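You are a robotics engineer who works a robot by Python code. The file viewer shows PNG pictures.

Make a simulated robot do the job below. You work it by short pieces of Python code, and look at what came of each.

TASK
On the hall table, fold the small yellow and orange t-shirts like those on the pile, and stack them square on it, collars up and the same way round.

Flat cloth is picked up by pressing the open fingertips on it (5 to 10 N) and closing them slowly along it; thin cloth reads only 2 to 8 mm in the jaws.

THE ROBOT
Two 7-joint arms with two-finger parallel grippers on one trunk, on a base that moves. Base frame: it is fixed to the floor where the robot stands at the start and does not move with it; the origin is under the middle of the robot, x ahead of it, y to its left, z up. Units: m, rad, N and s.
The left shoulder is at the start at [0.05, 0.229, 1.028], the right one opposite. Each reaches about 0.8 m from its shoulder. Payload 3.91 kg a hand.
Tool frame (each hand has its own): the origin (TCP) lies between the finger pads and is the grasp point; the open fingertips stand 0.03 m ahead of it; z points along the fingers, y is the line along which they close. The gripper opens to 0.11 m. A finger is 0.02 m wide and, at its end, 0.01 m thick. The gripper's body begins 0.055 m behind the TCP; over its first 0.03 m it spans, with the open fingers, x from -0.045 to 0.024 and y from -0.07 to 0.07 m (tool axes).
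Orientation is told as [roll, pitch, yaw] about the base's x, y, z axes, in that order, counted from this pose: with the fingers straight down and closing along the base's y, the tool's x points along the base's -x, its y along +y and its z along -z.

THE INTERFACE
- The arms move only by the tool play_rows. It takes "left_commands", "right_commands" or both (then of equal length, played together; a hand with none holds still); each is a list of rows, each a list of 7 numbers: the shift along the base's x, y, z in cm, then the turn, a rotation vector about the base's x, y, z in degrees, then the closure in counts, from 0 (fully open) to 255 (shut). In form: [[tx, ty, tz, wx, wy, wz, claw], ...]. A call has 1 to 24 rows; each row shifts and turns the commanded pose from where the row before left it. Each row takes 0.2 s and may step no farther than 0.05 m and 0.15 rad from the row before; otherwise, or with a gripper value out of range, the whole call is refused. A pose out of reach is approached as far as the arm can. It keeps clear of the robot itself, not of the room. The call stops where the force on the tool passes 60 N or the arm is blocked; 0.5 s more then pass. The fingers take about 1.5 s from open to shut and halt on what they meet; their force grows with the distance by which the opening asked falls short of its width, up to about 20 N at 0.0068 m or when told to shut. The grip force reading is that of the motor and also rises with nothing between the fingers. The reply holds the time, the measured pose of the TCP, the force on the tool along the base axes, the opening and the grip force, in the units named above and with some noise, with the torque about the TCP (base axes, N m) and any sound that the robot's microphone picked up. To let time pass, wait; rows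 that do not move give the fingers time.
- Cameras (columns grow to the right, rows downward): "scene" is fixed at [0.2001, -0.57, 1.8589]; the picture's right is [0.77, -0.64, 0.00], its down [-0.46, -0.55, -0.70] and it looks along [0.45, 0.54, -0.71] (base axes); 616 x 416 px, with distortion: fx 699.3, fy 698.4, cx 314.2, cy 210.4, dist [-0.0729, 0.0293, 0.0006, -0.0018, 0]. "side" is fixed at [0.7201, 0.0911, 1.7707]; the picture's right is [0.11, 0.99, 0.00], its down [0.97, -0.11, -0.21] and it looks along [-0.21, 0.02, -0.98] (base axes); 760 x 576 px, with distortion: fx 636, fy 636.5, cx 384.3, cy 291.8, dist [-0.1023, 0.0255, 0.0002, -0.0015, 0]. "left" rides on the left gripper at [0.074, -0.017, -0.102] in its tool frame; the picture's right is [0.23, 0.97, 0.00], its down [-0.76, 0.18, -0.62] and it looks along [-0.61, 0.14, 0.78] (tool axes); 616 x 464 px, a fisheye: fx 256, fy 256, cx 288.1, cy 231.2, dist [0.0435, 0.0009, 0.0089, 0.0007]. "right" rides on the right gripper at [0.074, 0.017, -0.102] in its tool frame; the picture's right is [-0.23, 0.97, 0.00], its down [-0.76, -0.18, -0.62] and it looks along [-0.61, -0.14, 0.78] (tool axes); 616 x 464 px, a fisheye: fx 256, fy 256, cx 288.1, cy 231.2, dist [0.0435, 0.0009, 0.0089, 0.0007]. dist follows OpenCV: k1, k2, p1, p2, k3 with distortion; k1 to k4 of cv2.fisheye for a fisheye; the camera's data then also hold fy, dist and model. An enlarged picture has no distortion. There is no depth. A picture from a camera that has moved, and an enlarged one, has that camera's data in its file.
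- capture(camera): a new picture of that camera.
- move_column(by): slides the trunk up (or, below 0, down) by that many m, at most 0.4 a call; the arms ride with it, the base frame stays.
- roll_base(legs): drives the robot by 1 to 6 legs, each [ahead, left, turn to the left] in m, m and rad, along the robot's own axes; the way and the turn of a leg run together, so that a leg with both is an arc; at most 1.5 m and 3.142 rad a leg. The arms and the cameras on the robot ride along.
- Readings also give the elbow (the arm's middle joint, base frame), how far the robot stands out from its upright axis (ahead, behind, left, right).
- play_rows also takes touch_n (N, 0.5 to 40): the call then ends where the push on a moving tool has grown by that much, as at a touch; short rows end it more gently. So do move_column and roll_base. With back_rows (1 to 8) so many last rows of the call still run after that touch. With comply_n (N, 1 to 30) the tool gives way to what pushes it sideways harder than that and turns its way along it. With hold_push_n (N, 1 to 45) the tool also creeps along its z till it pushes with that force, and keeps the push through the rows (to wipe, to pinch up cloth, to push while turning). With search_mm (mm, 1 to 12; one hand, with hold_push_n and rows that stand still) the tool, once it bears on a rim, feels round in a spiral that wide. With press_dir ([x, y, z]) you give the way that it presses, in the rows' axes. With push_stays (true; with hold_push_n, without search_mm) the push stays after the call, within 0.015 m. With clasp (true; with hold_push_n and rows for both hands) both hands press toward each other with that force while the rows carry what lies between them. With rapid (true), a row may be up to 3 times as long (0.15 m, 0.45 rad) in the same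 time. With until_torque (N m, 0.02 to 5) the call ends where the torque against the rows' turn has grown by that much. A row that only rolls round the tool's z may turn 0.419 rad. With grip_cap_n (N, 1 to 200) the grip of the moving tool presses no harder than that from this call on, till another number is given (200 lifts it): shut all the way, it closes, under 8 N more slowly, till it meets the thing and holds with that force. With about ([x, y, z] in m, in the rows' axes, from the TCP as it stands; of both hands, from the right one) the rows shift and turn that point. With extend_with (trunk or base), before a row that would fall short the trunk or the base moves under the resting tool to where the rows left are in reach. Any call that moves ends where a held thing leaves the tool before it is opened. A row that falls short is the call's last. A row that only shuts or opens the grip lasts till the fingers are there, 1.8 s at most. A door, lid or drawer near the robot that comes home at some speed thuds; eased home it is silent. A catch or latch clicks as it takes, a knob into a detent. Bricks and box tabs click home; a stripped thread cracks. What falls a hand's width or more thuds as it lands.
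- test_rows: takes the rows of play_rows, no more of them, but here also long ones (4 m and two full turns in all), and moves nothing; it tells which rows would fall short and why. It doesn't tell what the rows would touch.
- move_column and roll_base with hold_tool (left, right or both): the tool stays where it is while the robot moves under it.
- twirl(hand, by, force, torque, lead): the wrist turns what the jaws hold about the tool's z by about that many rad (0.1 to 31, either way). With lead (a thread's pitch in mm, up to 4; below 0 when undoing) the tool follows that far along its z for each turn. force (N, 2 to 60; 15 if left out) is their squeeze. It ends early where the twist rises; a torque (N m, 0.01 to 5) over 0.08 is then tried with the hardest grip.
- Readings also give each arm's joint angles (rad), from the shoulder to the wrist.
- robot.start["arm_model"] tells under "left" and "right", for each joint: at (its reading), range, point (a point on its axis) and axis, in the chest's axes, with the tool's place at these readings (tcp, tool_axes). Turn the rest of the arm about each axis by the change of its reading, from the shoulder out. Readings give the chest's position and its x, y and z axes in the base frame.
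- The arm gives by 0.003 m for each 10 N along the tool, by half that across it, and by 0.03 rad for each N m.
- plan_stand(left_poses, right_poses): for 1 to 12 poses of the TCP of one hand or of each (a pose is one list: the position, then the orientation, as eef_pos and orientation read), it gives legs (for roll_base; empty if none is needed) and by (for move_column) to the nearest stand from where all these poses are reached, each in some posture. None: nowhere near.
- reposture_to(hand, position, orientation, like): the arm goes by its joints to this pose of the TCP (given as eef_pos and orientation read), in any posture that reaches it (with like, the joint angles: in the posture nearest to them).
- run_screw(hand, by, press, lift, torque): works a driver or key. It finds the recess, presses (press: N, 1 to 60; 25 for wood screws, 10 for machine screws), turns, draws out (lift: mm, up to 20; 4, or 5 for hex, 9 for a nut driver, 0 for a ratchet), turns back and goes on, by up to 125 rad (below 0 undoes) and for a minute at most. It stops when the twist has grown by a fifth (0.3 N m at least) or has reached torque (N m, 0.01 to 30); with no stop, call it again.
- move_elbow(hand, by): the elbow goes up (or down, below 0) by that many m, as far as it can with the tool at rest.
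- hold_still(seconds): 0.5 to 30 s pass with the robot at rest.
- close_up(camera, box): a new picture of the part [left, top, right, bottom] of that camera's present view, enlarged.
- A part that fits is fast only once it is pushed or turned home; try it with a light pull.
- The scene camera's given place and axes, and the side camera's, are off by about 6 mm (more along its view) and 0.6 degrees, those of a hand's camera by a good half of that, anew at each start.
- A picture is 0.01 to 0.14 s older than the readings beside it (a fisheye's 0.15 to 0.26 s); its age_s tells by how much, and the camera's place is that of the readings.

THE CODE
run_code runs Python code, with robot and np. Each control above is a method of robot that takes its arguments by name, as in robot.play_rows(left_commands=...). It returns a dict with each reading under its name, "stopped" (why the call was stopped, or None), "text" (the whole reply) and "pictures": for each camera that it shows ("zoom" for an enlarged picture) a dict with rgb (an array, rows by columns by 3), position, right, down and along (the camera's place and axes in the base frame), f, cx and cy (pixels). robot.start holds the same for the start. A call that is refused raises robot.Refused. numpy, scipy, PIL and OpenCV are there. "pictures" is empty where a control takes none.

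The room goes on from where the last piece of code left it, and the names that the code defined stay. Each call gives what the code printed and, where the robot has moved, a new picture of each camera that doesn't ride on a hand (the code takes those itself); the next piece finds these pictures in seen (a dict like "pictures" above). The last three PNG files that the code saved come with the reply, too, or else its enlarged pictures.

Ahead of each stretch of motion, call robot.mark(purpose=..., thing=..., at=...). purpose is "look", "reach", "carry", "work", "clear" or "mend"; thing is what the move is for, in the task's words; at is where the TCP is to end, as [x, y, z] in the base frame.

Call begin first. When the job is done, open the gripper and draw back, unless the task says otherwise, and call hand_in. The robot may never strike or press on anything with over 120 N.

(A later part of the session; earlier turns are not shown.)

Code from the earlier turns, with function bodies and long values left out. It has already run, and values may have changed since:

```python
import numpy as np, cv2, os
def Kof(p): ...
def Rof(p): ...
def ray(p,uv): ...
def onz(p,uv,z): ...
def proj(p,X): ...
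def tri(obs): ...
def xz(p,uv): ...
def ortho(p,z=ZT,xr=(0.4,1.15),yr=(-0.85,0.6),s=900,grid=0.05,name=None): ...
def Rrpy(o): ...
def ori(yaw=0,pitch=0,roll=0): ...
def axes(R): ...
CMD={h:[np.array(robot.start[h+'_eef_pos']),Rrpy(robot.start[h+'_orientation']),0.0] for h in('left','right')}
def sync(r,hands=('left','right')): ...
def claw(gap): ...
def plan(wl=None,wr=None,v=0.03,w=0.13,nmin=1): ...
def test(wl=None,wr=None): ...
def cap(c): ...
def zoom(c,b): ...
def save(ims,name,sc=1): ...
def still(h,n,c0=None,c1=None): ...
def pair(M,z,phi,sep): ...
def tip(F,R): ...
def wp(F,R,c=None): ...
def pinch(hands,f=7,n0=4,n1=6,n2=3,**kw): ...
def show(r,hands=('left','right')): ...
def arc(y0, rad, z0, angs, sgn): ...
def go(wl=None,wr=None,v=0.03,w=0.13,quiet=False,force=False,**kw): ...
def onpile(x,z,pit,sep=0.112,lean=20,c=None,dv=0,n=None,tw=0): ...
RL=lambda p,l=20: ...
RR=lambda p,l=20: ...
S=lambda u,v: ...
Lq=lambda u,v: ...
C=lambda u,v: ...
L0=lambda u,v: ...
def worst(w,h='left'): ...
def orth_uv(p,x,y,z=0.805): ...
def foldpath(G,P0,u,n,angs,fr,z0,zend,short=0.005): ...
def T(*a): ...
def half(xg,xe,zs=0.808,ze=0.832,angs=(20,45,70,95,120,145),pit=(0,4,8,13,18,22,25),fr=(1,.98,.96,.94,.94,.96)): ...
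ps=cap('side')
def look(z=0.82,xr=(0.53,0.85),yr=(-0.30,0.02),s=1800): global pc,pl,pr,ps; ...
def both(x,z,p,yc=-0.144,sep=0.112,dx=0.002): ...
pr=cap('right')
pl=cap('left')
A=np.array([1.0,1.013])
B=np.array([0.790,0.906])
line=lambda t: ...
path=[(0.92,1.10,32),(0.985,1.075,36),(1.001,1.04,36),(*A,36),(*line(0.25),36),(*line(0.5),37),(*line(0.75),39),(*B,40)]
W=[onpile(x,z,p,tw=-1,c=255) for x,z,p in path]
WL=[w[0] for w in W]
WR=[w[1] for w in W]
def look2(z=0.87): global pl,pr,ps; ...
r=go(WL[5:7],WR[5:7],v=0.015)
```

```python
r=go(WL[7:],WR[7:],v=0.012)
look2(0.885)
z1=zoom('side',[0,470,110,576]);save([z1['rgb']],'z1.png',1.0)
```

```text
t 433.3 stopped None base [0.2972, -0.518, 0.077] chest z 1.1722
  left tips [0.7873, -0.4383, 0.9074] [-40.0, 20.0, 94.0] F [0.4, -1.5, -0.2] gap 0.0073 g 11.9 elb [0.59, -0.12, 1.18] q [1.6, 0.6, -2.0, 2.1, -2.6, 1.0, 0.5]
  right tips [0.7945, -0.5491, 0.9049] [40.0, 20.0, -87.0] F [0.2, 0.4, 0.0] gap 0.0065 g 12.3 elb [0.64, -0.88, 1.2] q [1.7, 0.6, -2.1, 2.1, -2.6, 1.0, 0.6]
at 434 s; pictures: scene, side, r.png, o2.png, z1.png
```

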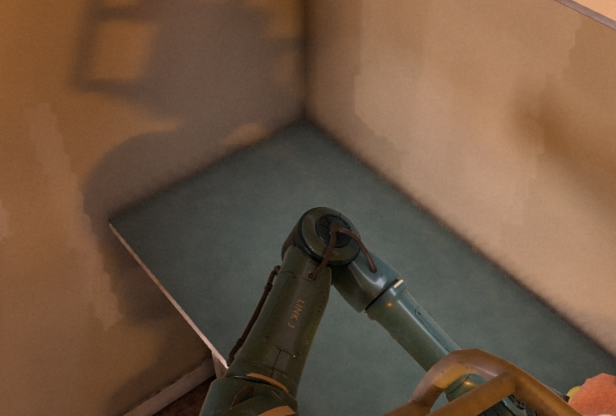

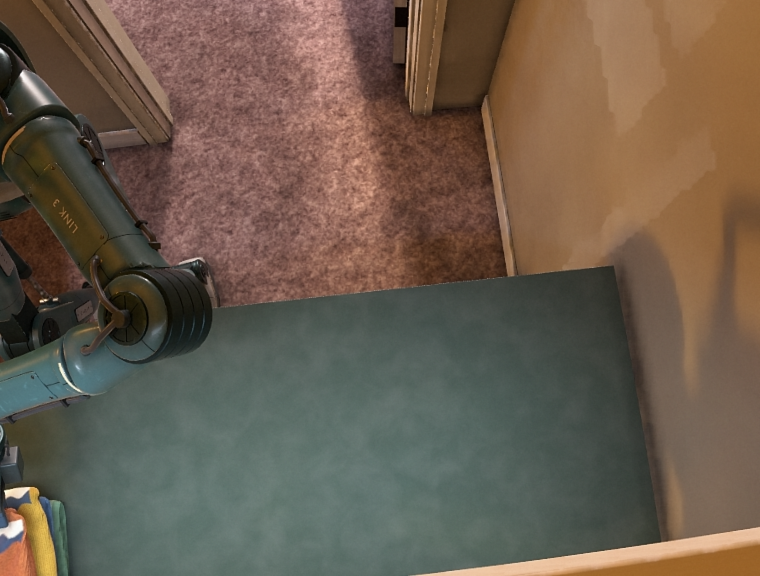

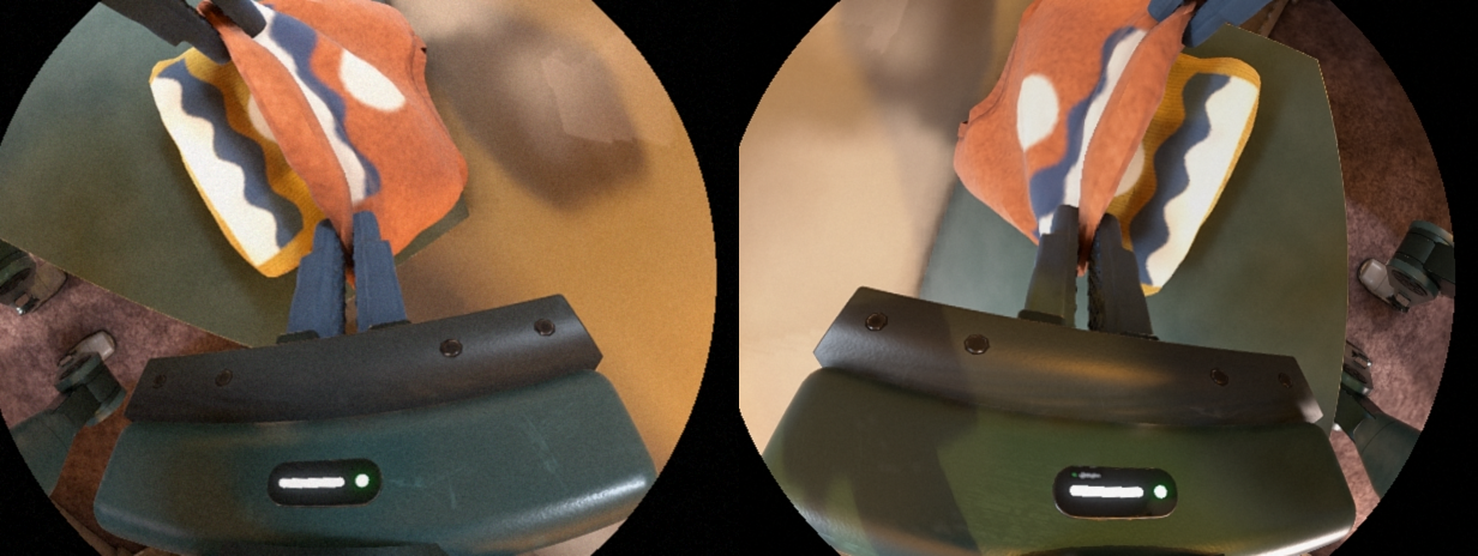

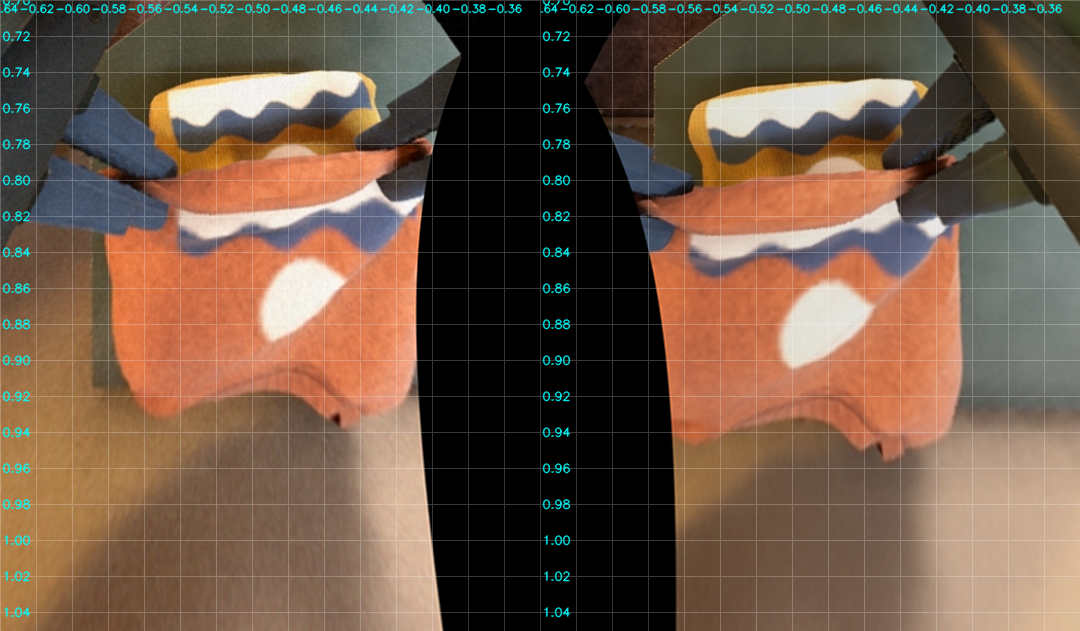

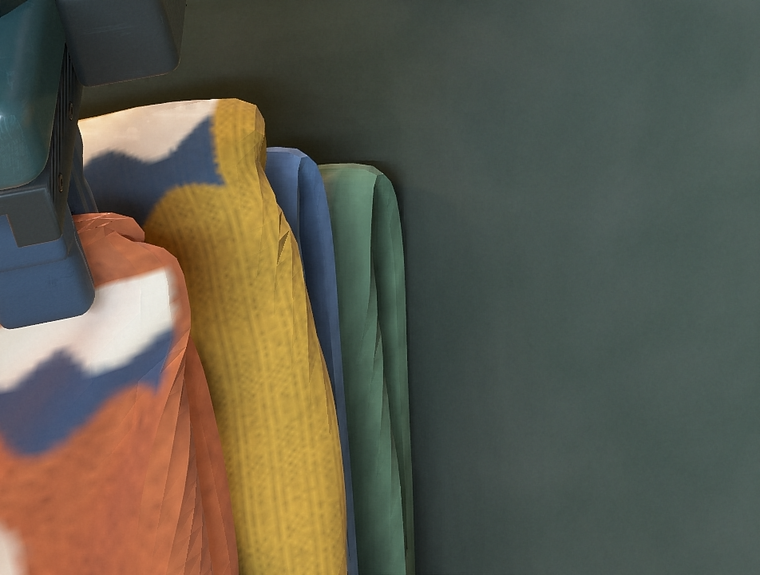

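```python
zr=zoom('right',[170,0,430,240]); zl=zoom('left',[150,0,410,240]); zc=zoom('scene',[550,350,616,416])
save([zr['rgb'],zl['rgb']],'z2.png',1.25); save([zc['rgb']],'z3.png',1.3)
print(zr['rgb'].shape, zr['position'], zl['position'],zc['rgb'].shape)
```

```text
(616, 616, 3) [ 0.7209 -0.5213  1.0352] [ 0.7187 -0.4743  1.0383] (417, 616, 3)
at 434 s; pictures: z2.png, z3.png
```

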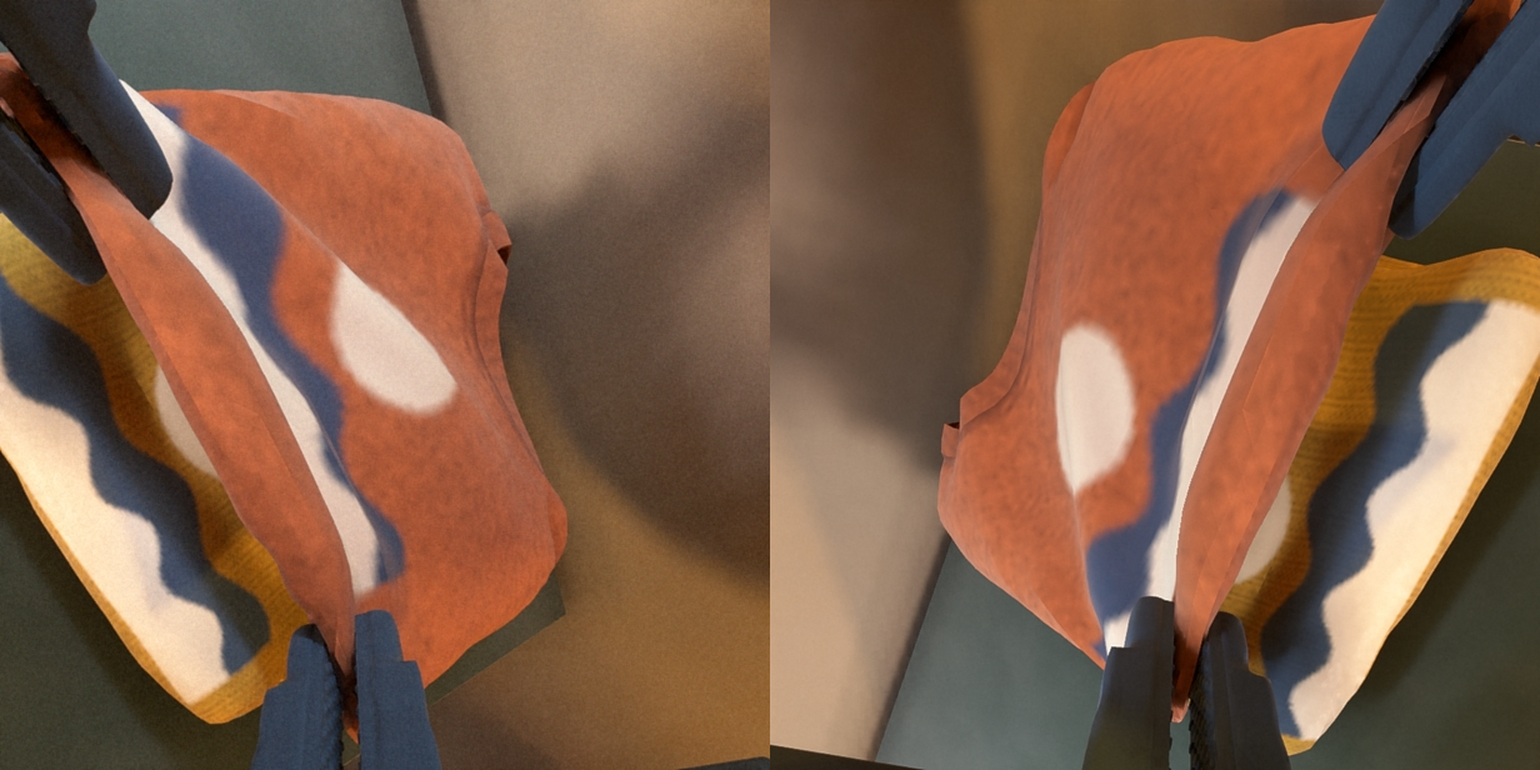

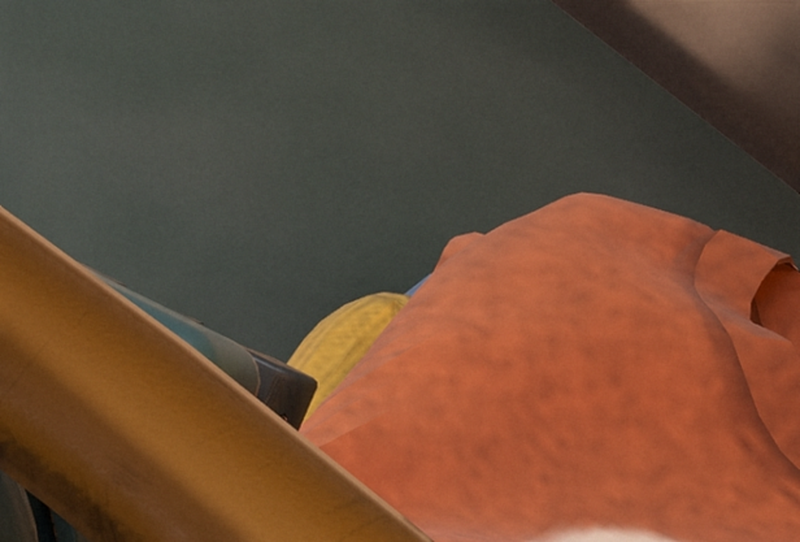

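```python
k=1/1.25
def T2(a,b,c=None):
    o=[(zr,np.array(a)*k),(zl,(np.array(b)-[770,0])*k)]
    if c is not None:o.append((zc,np.array(c)/1.3))
    X,e=tri(o);print(np.round(X,3),e)
T2((511,243),(945,424),(792,258)) # collar tip left
T2((490,210),(943,457),(718,231))
T2((337,257),(1075,495))
T2((455,390),(1078,323))
T2((402,570),(1283,190))
T2((178,108),(1100,668))
T2((567,520),(1075,95))
T2((192,707),(1495,298))
print(tri([(zr,np.array((511,243))*k),(zc,np.array((792,258))/1.3)]))
print(tri([(zr,np.array((450,130))*k),(zc,np.array((582,193))/1.3)]))
```

```text
[ 0.951 -0.449  0.883] [0.005, 0.0039, 0.0013]
[ 0.945 -0.436  0.882] [0.0055, 0.0045, 0.0011]
[ 0.834 -0.459  0.915] [0.004, 0.004]
[ 0.852 -0.498  0.921] [0.0027, 0.0027]
[ 0.809 -0.535  0.925] [0.0007, 0.0007]
[ 0.827 -0.405  0.88 ] [0.0016, 0.0016]
[ 0.888 -0.546  0.919] [0.0018, 0.0018]
[ 0.756 -0.541  0.904] [0.0087, 0.0087]
(array([ 0.9583391 , -0.44603684,  0.8726997 ]), [0.0023, 0.0023])
(array([ 0.93354134, -0.41161683,  0.87806927]), [0.0028, 0.0028])
at 434 s; pictures: none, as the robot has not moved
```

```python
c28=claw(0.028)
W=[onpile(0.789,0.903,40,tw=-1,c=c28,n=5),onpile(0.789,0.903,40,tw=-1,c=c28,n=1),onpile(0.765,0.928,34,sep=0.136,tw=-1,c=c28,n=3),onpile(0.75,0.99,20,sep=0.17,tw=-1,c=c28)]
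WL=[w[0] for w in W];WR=[w[1] for w in W]
test(WL,WR)
robot.mark(purpose='clear',thing='folded orange t-shirt',at=list(map(float,WR[-1][0])))
r=go(WL,WR,v=0.02)
look2(0.89)
z1=zoom('side',[0,470,110,576]);save([z1['rgb']],'z1.png',1.0)
```

```text
every row is in reach
t 436.8 stopped None base [0.2972, -0.518, 0.077] chest z 1.1709
  left tips [0.7457, -0.4126, 0.991] [-20.0, 20.0, 94.0] F [-0.2, -0.1, 0.3] gap 0.0281 g 0.1 elb [0.55, -0.08, 1.25] q [1.9, 0.7, -1.9, 2.1, -1.7, 0.9, -0.1]
  right tips [0.7561, -0.5818, 0.9893] [20.0, 20.0, -86.0] F [0.3, -0.1, -0.5] gap 0.0284 g 0.0 elb [0.59, -0.92, 1.28] q [2.1, 0.8, -2.1, 2.1, -1.6, 0.8, -0.1]
at 437 s; pictures: scene, side, r.png, o2.png, z1.png
```

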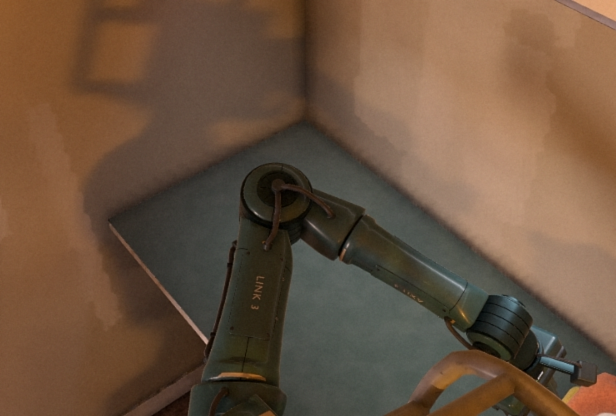

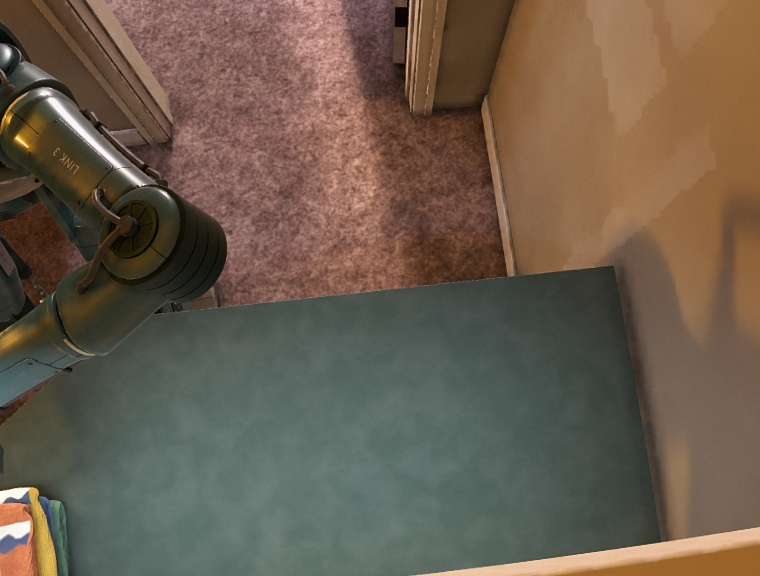

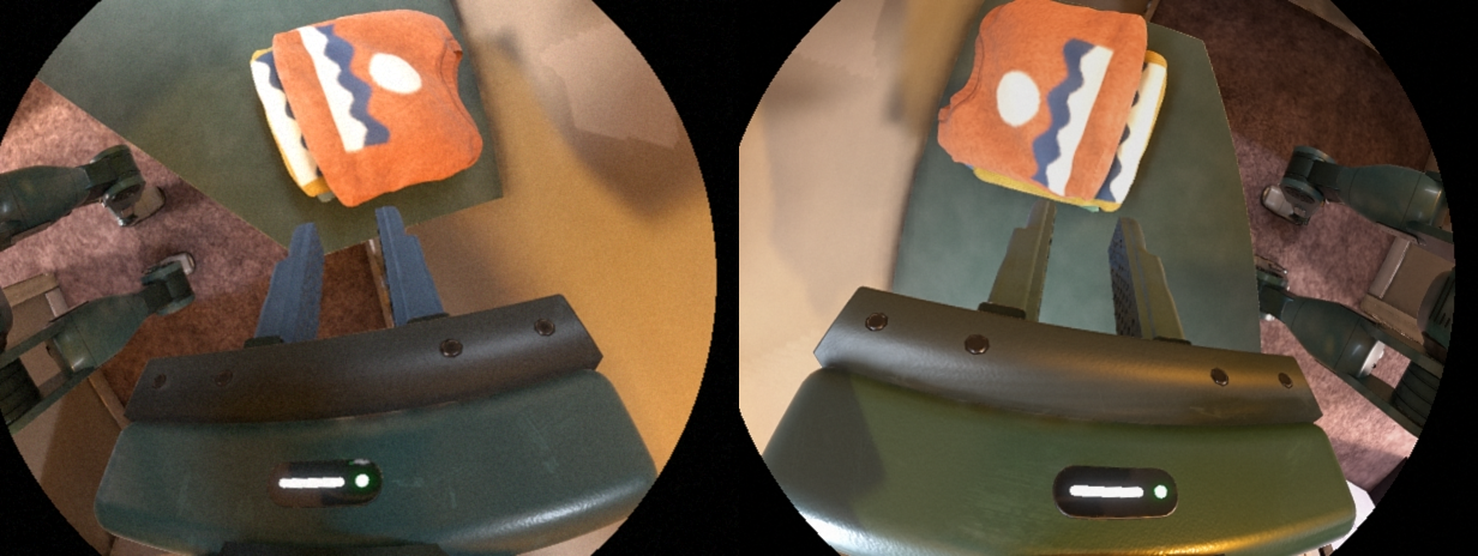

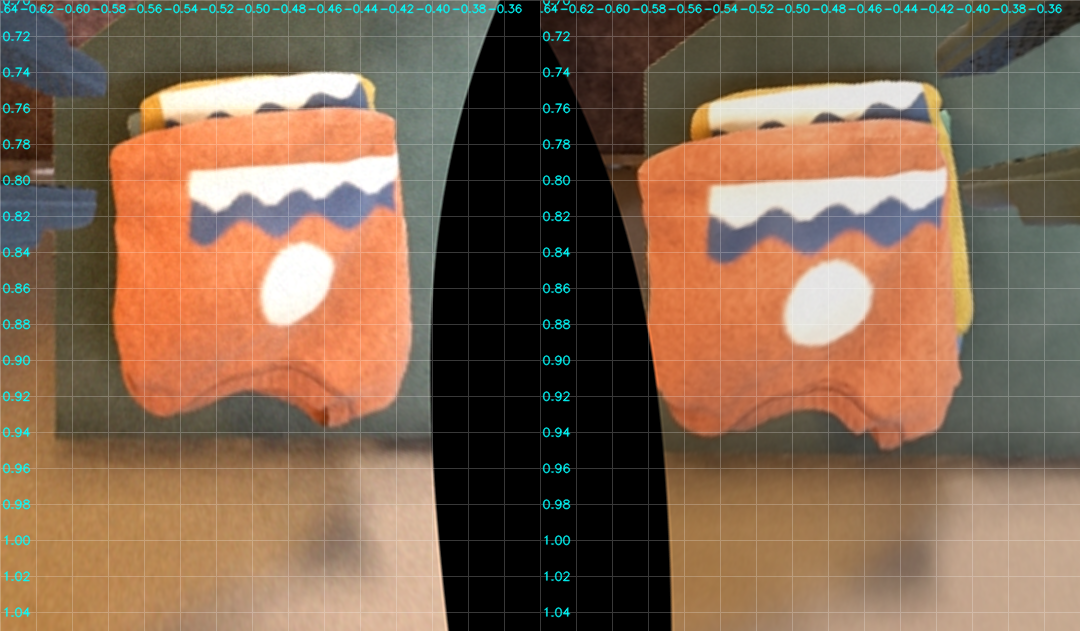

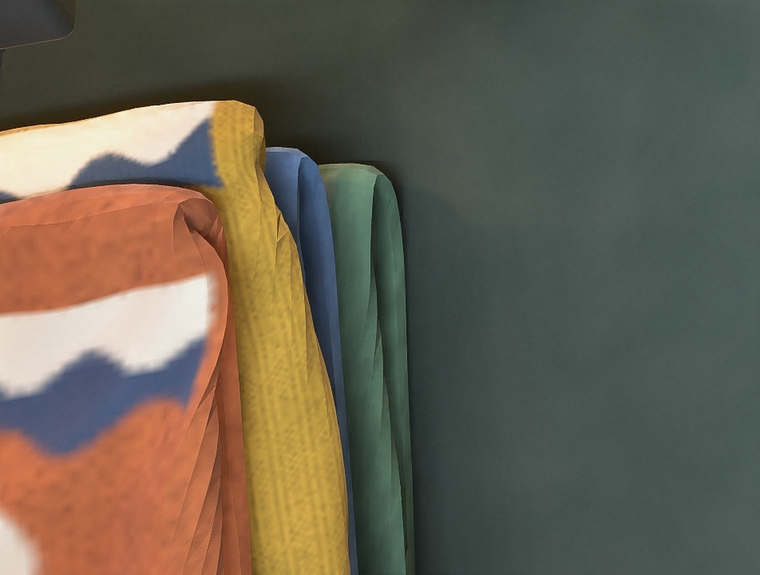

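```python
zr=zoom('right',[195,0,415,190]); zl=zoom('left',[155,0,375,190]); zc=zoom('scene',[550,350,616,416])
save([zr['rgb'],zl['rgb']],'z2.png',1.25); save([zc['rgb']],'z3.png',1.3)
print(zr['rgb'].shape, zr['position'], zl['position'],zc['rgb'].shape)
```

```text
(616, 616, 3) [ 0.7253 -0.5587  1.1362] [ 0.7184 -0.4403  1.1384] (417, 616, 3)
at 437 s; pictures: z2.png, z3.png
```

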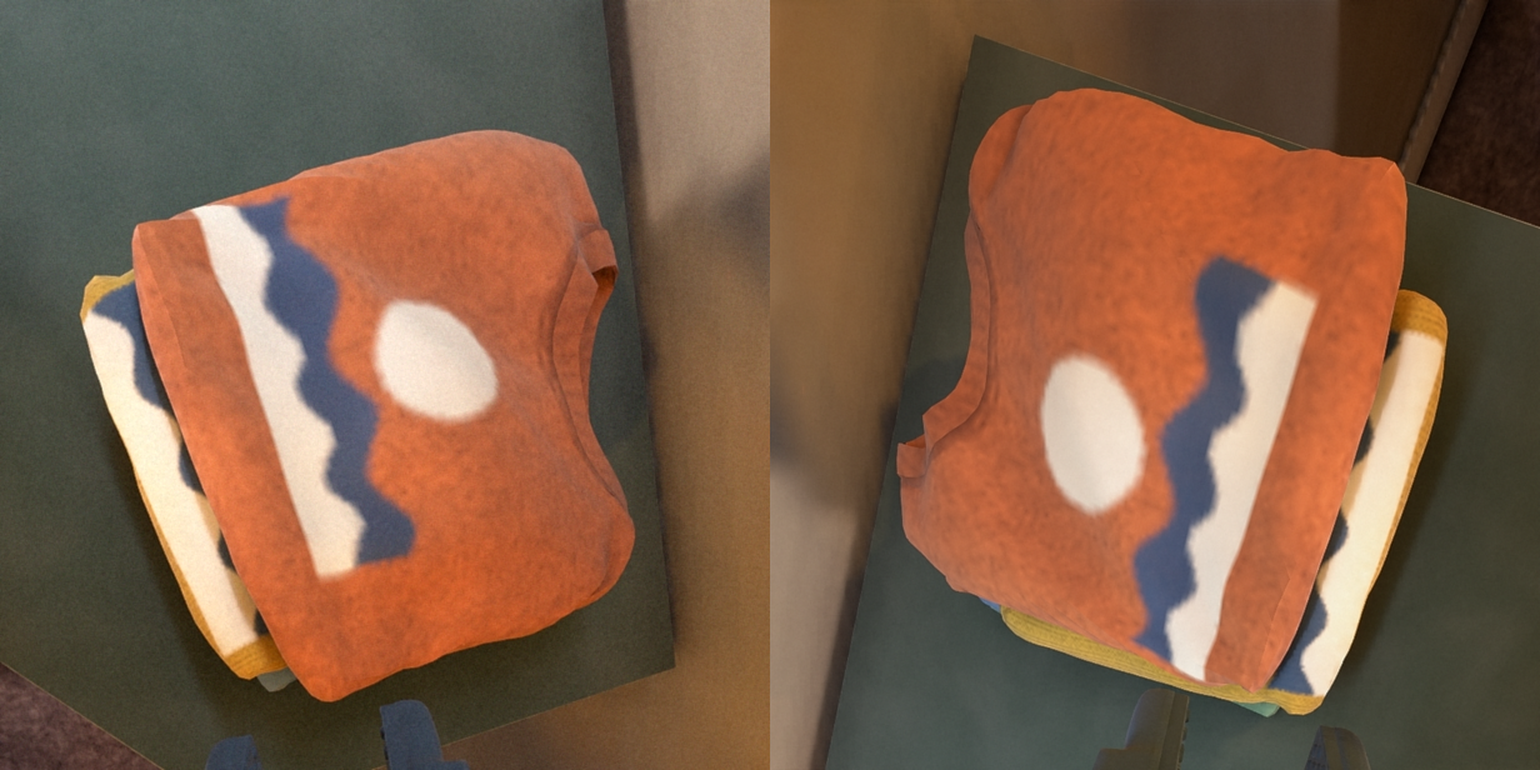

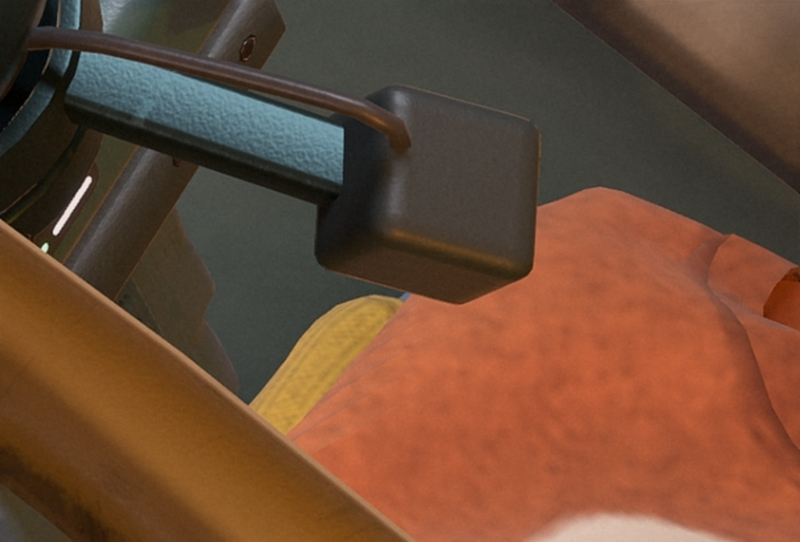

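```python
k=1/1.25
print('table corner');T2((675,667),(975,36))
print('orange print');T2((320,580),(1317,298));T2((412,553),(1213,257));T2((195,210),(1207,680));T2((290,198),(1135,640))
print('circle');T2((437,361),(1093,434))
print('collar tip');T2((616,266),(898,444));T2((595,272),(925,437));T2((608,230),(898,475))
print('collar low');T2((587,380),(968,350))
print('near corners');T2((325,700),(1395,163));T2((137,225),(1255,690))
print('yellow');T2((222,657),(1445,340));T2((88,312),(1325,697))
print('shoulder R');T2((630,560),(1005,115)); print('shoulder L');T2((565,148),(905,530))
```

```text
table corner
[ 1.023 -0.628  0.807] [0.0036, 0.0036]
orange print
[ 0.793 -0.537  0.909] [0.0029, 0.0029]
[ 0.828 -0.537  0.911] [0.0034, 0.0034]
[ 0.791 -0.415  0.882] [0.0024, 0.0024]
[ 0.823 -0.418  0.886] [0.0031, 0.0031]
circle
[ 0.855 -0.479  0.903] [0.0033, 0.0033]
collar tip
[ 0.955 -0.451  0.876] [0.0047, 0.0047]
[ 0.934 -0.457  0.888] [0.0036, 0.0036]
[ 0.952 -0.44   0.877] [0.0043, 0.0043]
collar low
[ 0.923 -0.492  0.889] [0.0031, 0.0031]
near corners
[ 0.786 -0.577  0.904] [0.0037, 0.0037]
[ 0.77  -0.42   0.888] [0.0022, 0.0022]
yellow
[ 0.756 -0.552  0.878] [0.0029, 0.0029]
[ 0.747 -0.427  0.86 ] [0.001, 0.001]
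shoulder R
[ 0.926 -0.561  0.895] [0.0016, 0.0016]
shoulder L
[ 0.924 -0.422  0.896] [0.0058, 0.0058]
at 437 s; pictures: none, as the robot has not moved
```

```python
for nm,uv,z in [('green',(350,164),0.812),('blue',(285,147),0.832),('yellow',(215,100),0.86),('yellow mid',(10,130),0.865),('orange',(170,184),0.885),('orange mid',(10,201),0.888)]:
    print(nm,np.round(onz(z1,np.array(uv,float),z),3))
for nm,uv,z in [('green side',(408,350),0.812),('blue side',(342,350),0.832),('yellow side',(312,350),0.855),('yellow side far',(347,550),0.855),('orange side',(240,400),0.882),('orange side far',(250,560),0.882)]:
    print(nm,np.round(onz(z1,np.array(uv,float),z),3))
```

```text
green [[ 0.778 -0.408  0.812]]
blue [[ 0.77  -0.416  0.832]]
yellow [[ 0.753 -0.421  0.86 ]]
yellow mid [[ 0.755 -0.474  0.865]]
orange [[ 0.773 -0.418  0.885]]
orange mid [[ 0.772 -0.459  0.888]]
green side [[ 0.831 -0.392  0.812]]
blue side [[ 0.827 -0.4    0.832]]
yellow side [[ 0.823 -0.396  0.855]]
yellow side far [[ 0.876 -0.387  0.855]]
orange side [[ 0.83  -0.401  0.882]]
orange side far [[ 0.871 -0.398  0.882]]
at 437 s; pictures: none, as the robot has not moved
```

```python
W=[onpile(0.86,1.0,10,sep=0.16,tw=-1,c=c28),onpile(0.94,0.99,2,sep=0.16,tw=-1,c=c28)]
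WL=[w[0] for w in W];WR=[w[1] for w in W]
test(WL,WR)
robot.mark(purpose='look',thing='collars on the pile',at=list(map(float,WR[-1][0])))
r=go(WL,WR,v=0.03)
look2(0.875)
zr=zoom('right',[130,0,390,230]); zl=zoom('left',[180,0,440,230])
save([zr['rgb'],zl['rgb']],'z2.png',1.25)
```

```text
every row is in reach
t 438.9 stopped None base [0.2971, -0.518, 0.077] chest z 1.1714
  left tips [0.9346, -0.4027, 0.9909] [-2.0, 20.0, 93.0] F [-0.5, 0.2, 0.7] gap 0.0281 g 0.2 elb [0.63, -0.24, 1.2] q [1.7, 0.1, -1.7, 0.6, -1.1, 1.4, -1.2]
  right tips [0.9448, -0.5607, 0.9892] [2.0, 20.0, -87.0] F [0.0, 0.1, 0.0] gap 0.0284 g 0.1 elb [0.67, -0.77, 1.21] q [1.7, 0.2, -1.9, 0.7, -1.0, 1.3, -1.2]
at 439 s; pictures: scene, side, r.png, o2.png, z2.png
```

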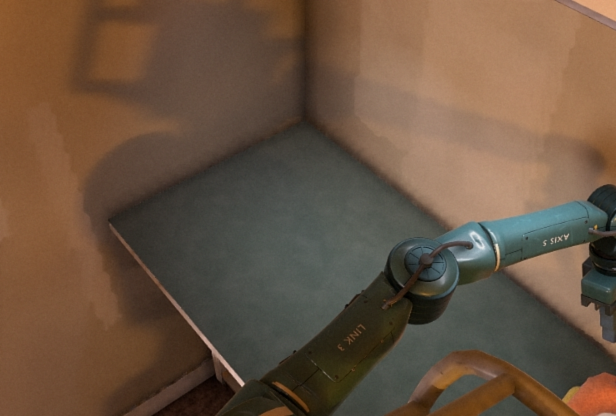

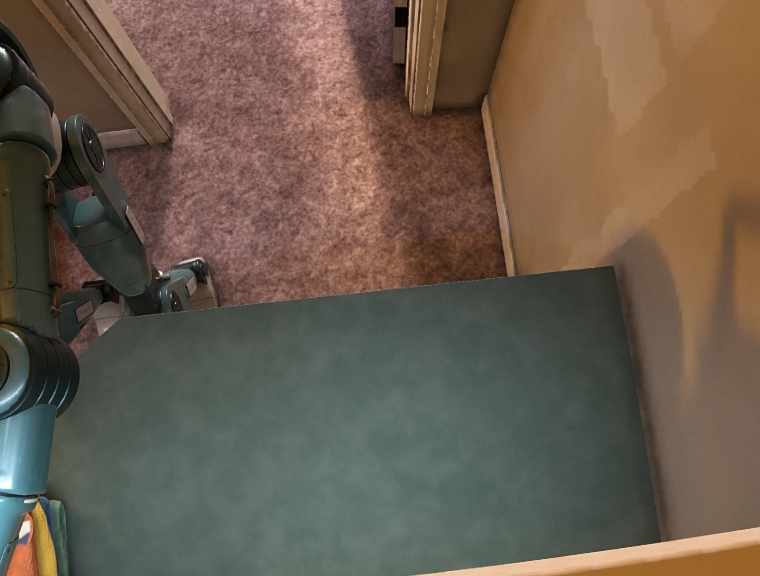

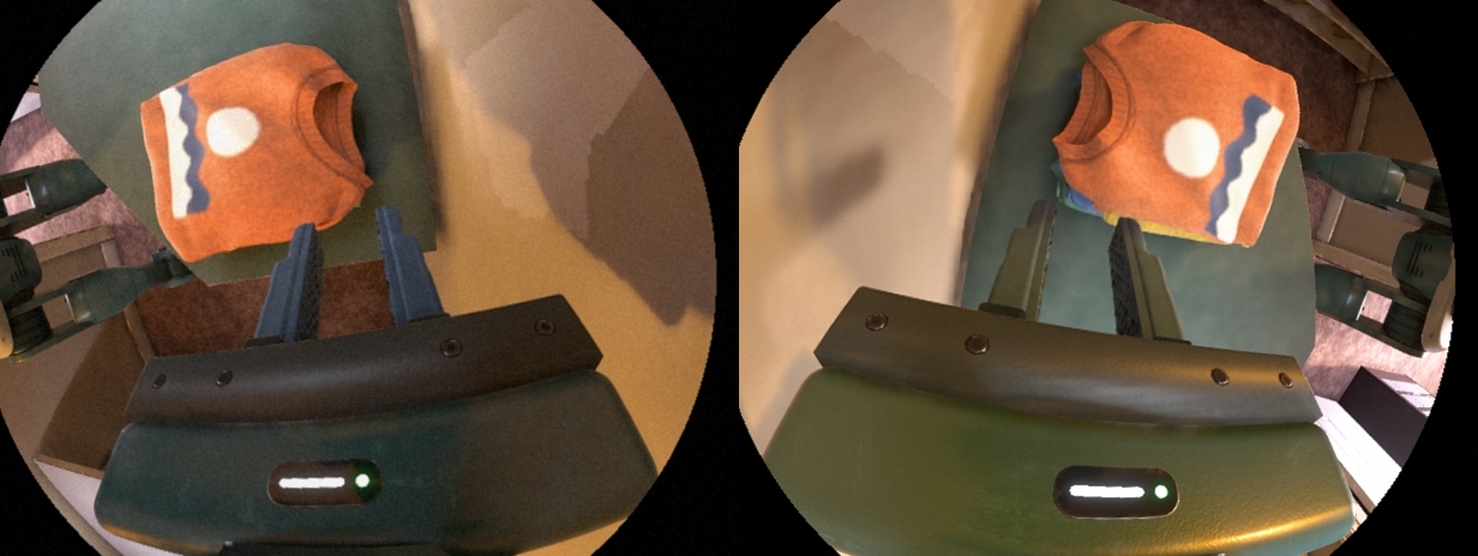

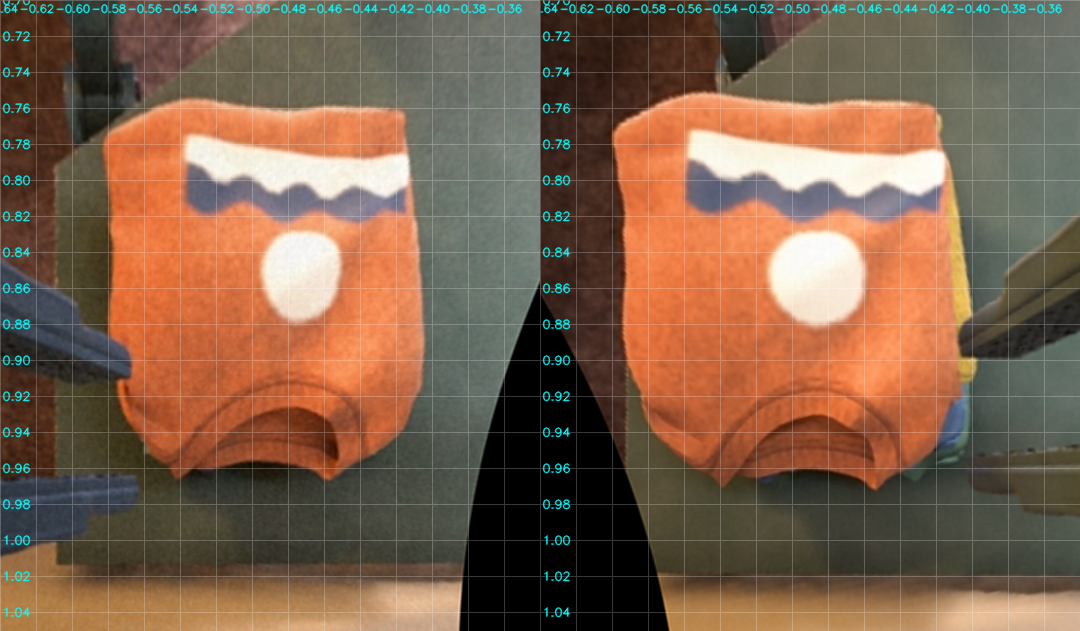

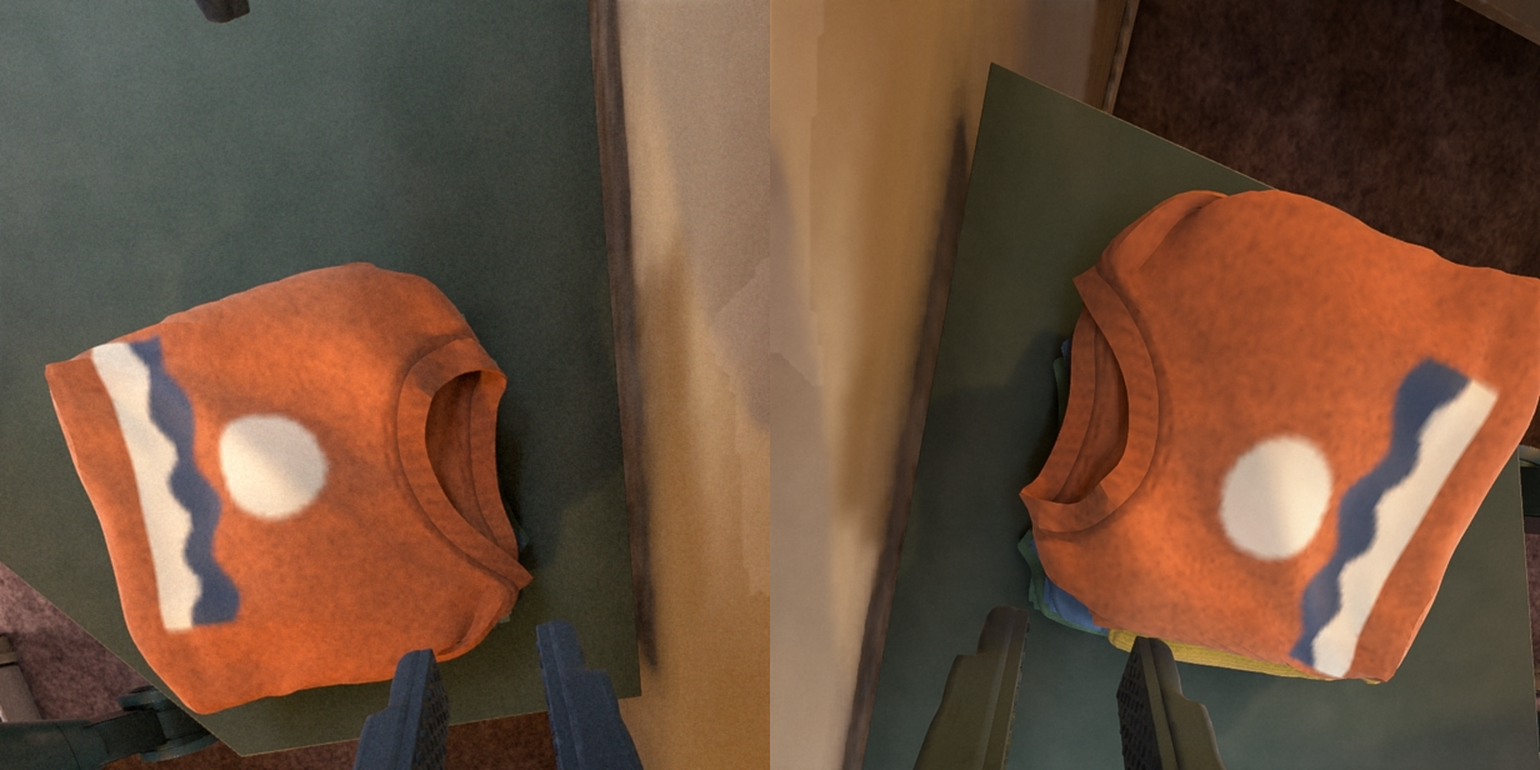

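```python
WL=[wp([0.91,-0.35,0.95],ori(130,0,-30),c28),wp([0.908,-0.34,0.835],ori(178,0,-48),c28)]
test(WL,None)
for w in WL:
    A_=axes(w[1]);print(np.round(w[0]+A_@np.array([0.074,-0.017,-0.102]),3))
robot.mark(purpose='look',thing="yellow t-shirt's collar in the pile",at=list(map(float,WL[-1][0])))
r=go(WL,None,v=0.03)
pl=cap('left');save([pl['rgb']],'r.png',1.5)
print(proj(pl,np.array([[0.94,-0.44,0.86],[0.76,-0.42,0.86],[0.96,-0.55,0.86]])))
```

```text
left hand would fall short: row 2 (row 2: joint 4 at its end (1 is at the shoulder); short by 0.028 m and 0.209 rad; the last pose is in reach with the trunk moved by -0.05 m; with extend_with the robot looks for a place from which the rows are in reach)
[ 0.971 -0.324  1.087]
[ 0.983 -0.232  0.913]
Traceback (most recent call last):
  File "code124", line 6, in <module>
    r=go(WL,None,v=0.03)
  File "code53", line 7, in go
    if 'every row is in reach' not in t and not force: raise RuntimeError(t)
                                                       ^^^^^^^^^^^^^^^^^^^^^
RuntimeError: left hand would fall short: row 2 (row 2: joint 4 at its end (1 is at the shoulder); short by 0.028 m and 0.209 rad; the last pose is in reach with the trunk moved by -0.05 m; with extend_with the robot looks for a place from which the rows are in reach)
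at 439 s; pictures: scene, side
```

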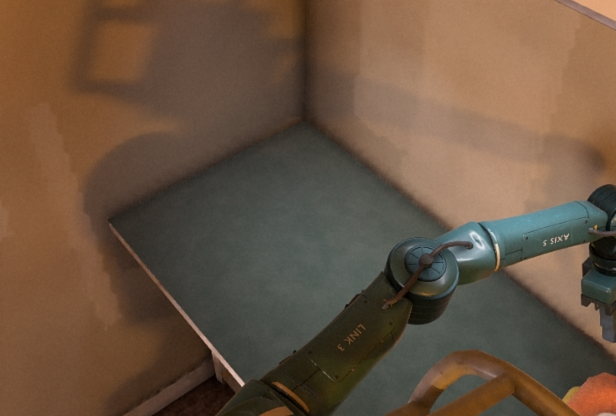

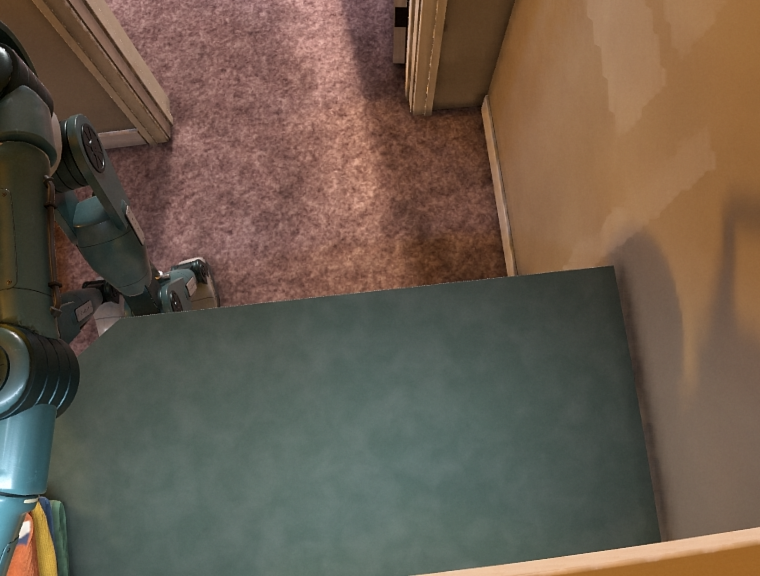

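```python
for x,pit,rl,z in [(0.93,14,-48,0.835),(0.94,20,-48,0.835),(0.94,20,-42,0.83)]:
    WL=[wp([0.92,-0.35,0.95],ori(130,8,-30),c28),wp([x,-0.34,z],ori(178,pit,rl),c28)]
    test(WL,None)
    w=WL[-1];A_=axes(w[1]);print(np.round(w[0]+A_@np.array([0.074,-0.017,-0.102]),3), [np.round(w[0]+A_@np.array([a,b,-0.055]),3) for a in (-0.045,0.024) for b in (-0.07,0.07)])
```

```text
every row is in reach
[ 0.97  -0.222  0.922] [array([ 0.868, -0.238,  0.83 ]), array([ 0.863, -0.333,  0.933]), array([ 0.935, -0.228,  0.843]), array([ 0.93 , -0.322,  0.946])]
every row is in reach
[ 0.965 -0.219  0.924] [array([ 0.871, -0.244,  0.826]), array([ 0.866, -0.338,  0.928]), array([ 0.936, -0.228,  0.843]), array([ 0.931, -0.323,  0.946])]
every row is in reach
[ 0.965 -0.229  0.931] [array([ 0.871, -0.243,  0.831]), array([ 0.866, -0.348,  0.923]), array([ 0.936, -0.229,  0.85 ]), array([ 0.931, -0.334,  0.942])]
at 439 s; pictures: scene, side
```

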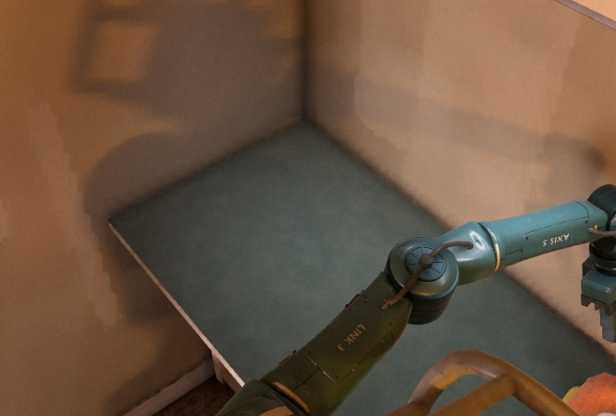

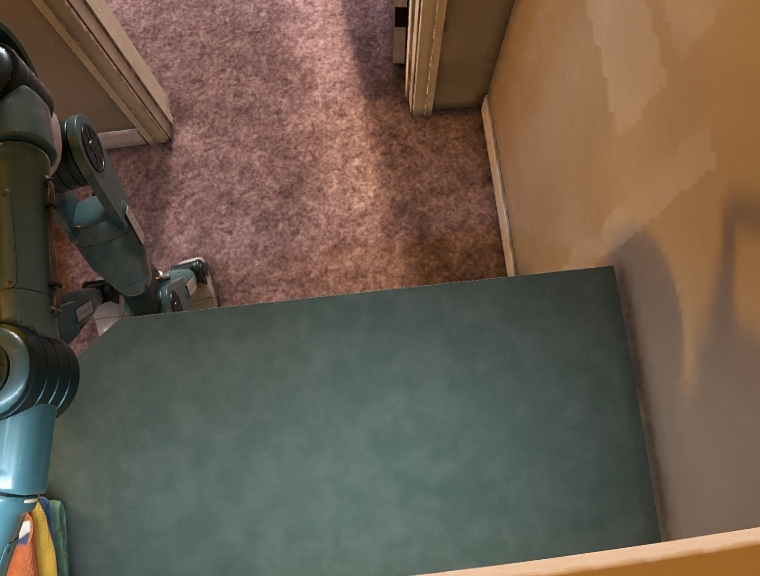

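```python
WL=[wp([0.925,-0.35,0.95],ori(130,8,-30),c28),wp([0.94,-0.34,0.837],ori(178,14,-48),c28)]
robot.mark(purpose='look',thing="yellow t-shirt's collar in the pile",at=list(map(float,WL[-1][0])))
r=go(WL,None,v=0.03)
pl=cap('left');save([pl['rgb']],'r.png',1.5)
uv=proj(pl,np.array([[0.94,-0.44,0.86],[0.76,-0.42,0.86],[0.96,-0.55,0.86]]));print(uv)
zl=zoom('left',[max(0,uv[0,0]-100),max(0,uv[0,1]-90),min(616,uv[0,0]+100),uv[0,1]+110]);save([zl['rgb']],'z2.png',1.6)
```

```text
t 442.2 stopped None base [0.2972, -0.518, 0.077] chest z 1.1704
  left tips [0.9404, -0.342, 0.8372] [49.0, 11.0, -171.0] F [-0.5, 0.1, 0.1] gap 0.0281 g 0.0 elb [0.6, -0.18, 1.08] q [1.3, 0.4, -1.6, 0.5, -0.7, 1.0, -0.2]
[[376.86602868 191.59659424]
 [315.49178299 347.43176033]
 [409.16189279 169.54878863]]
at 442 s; pictures: scene, side, r.png, z2.png
```

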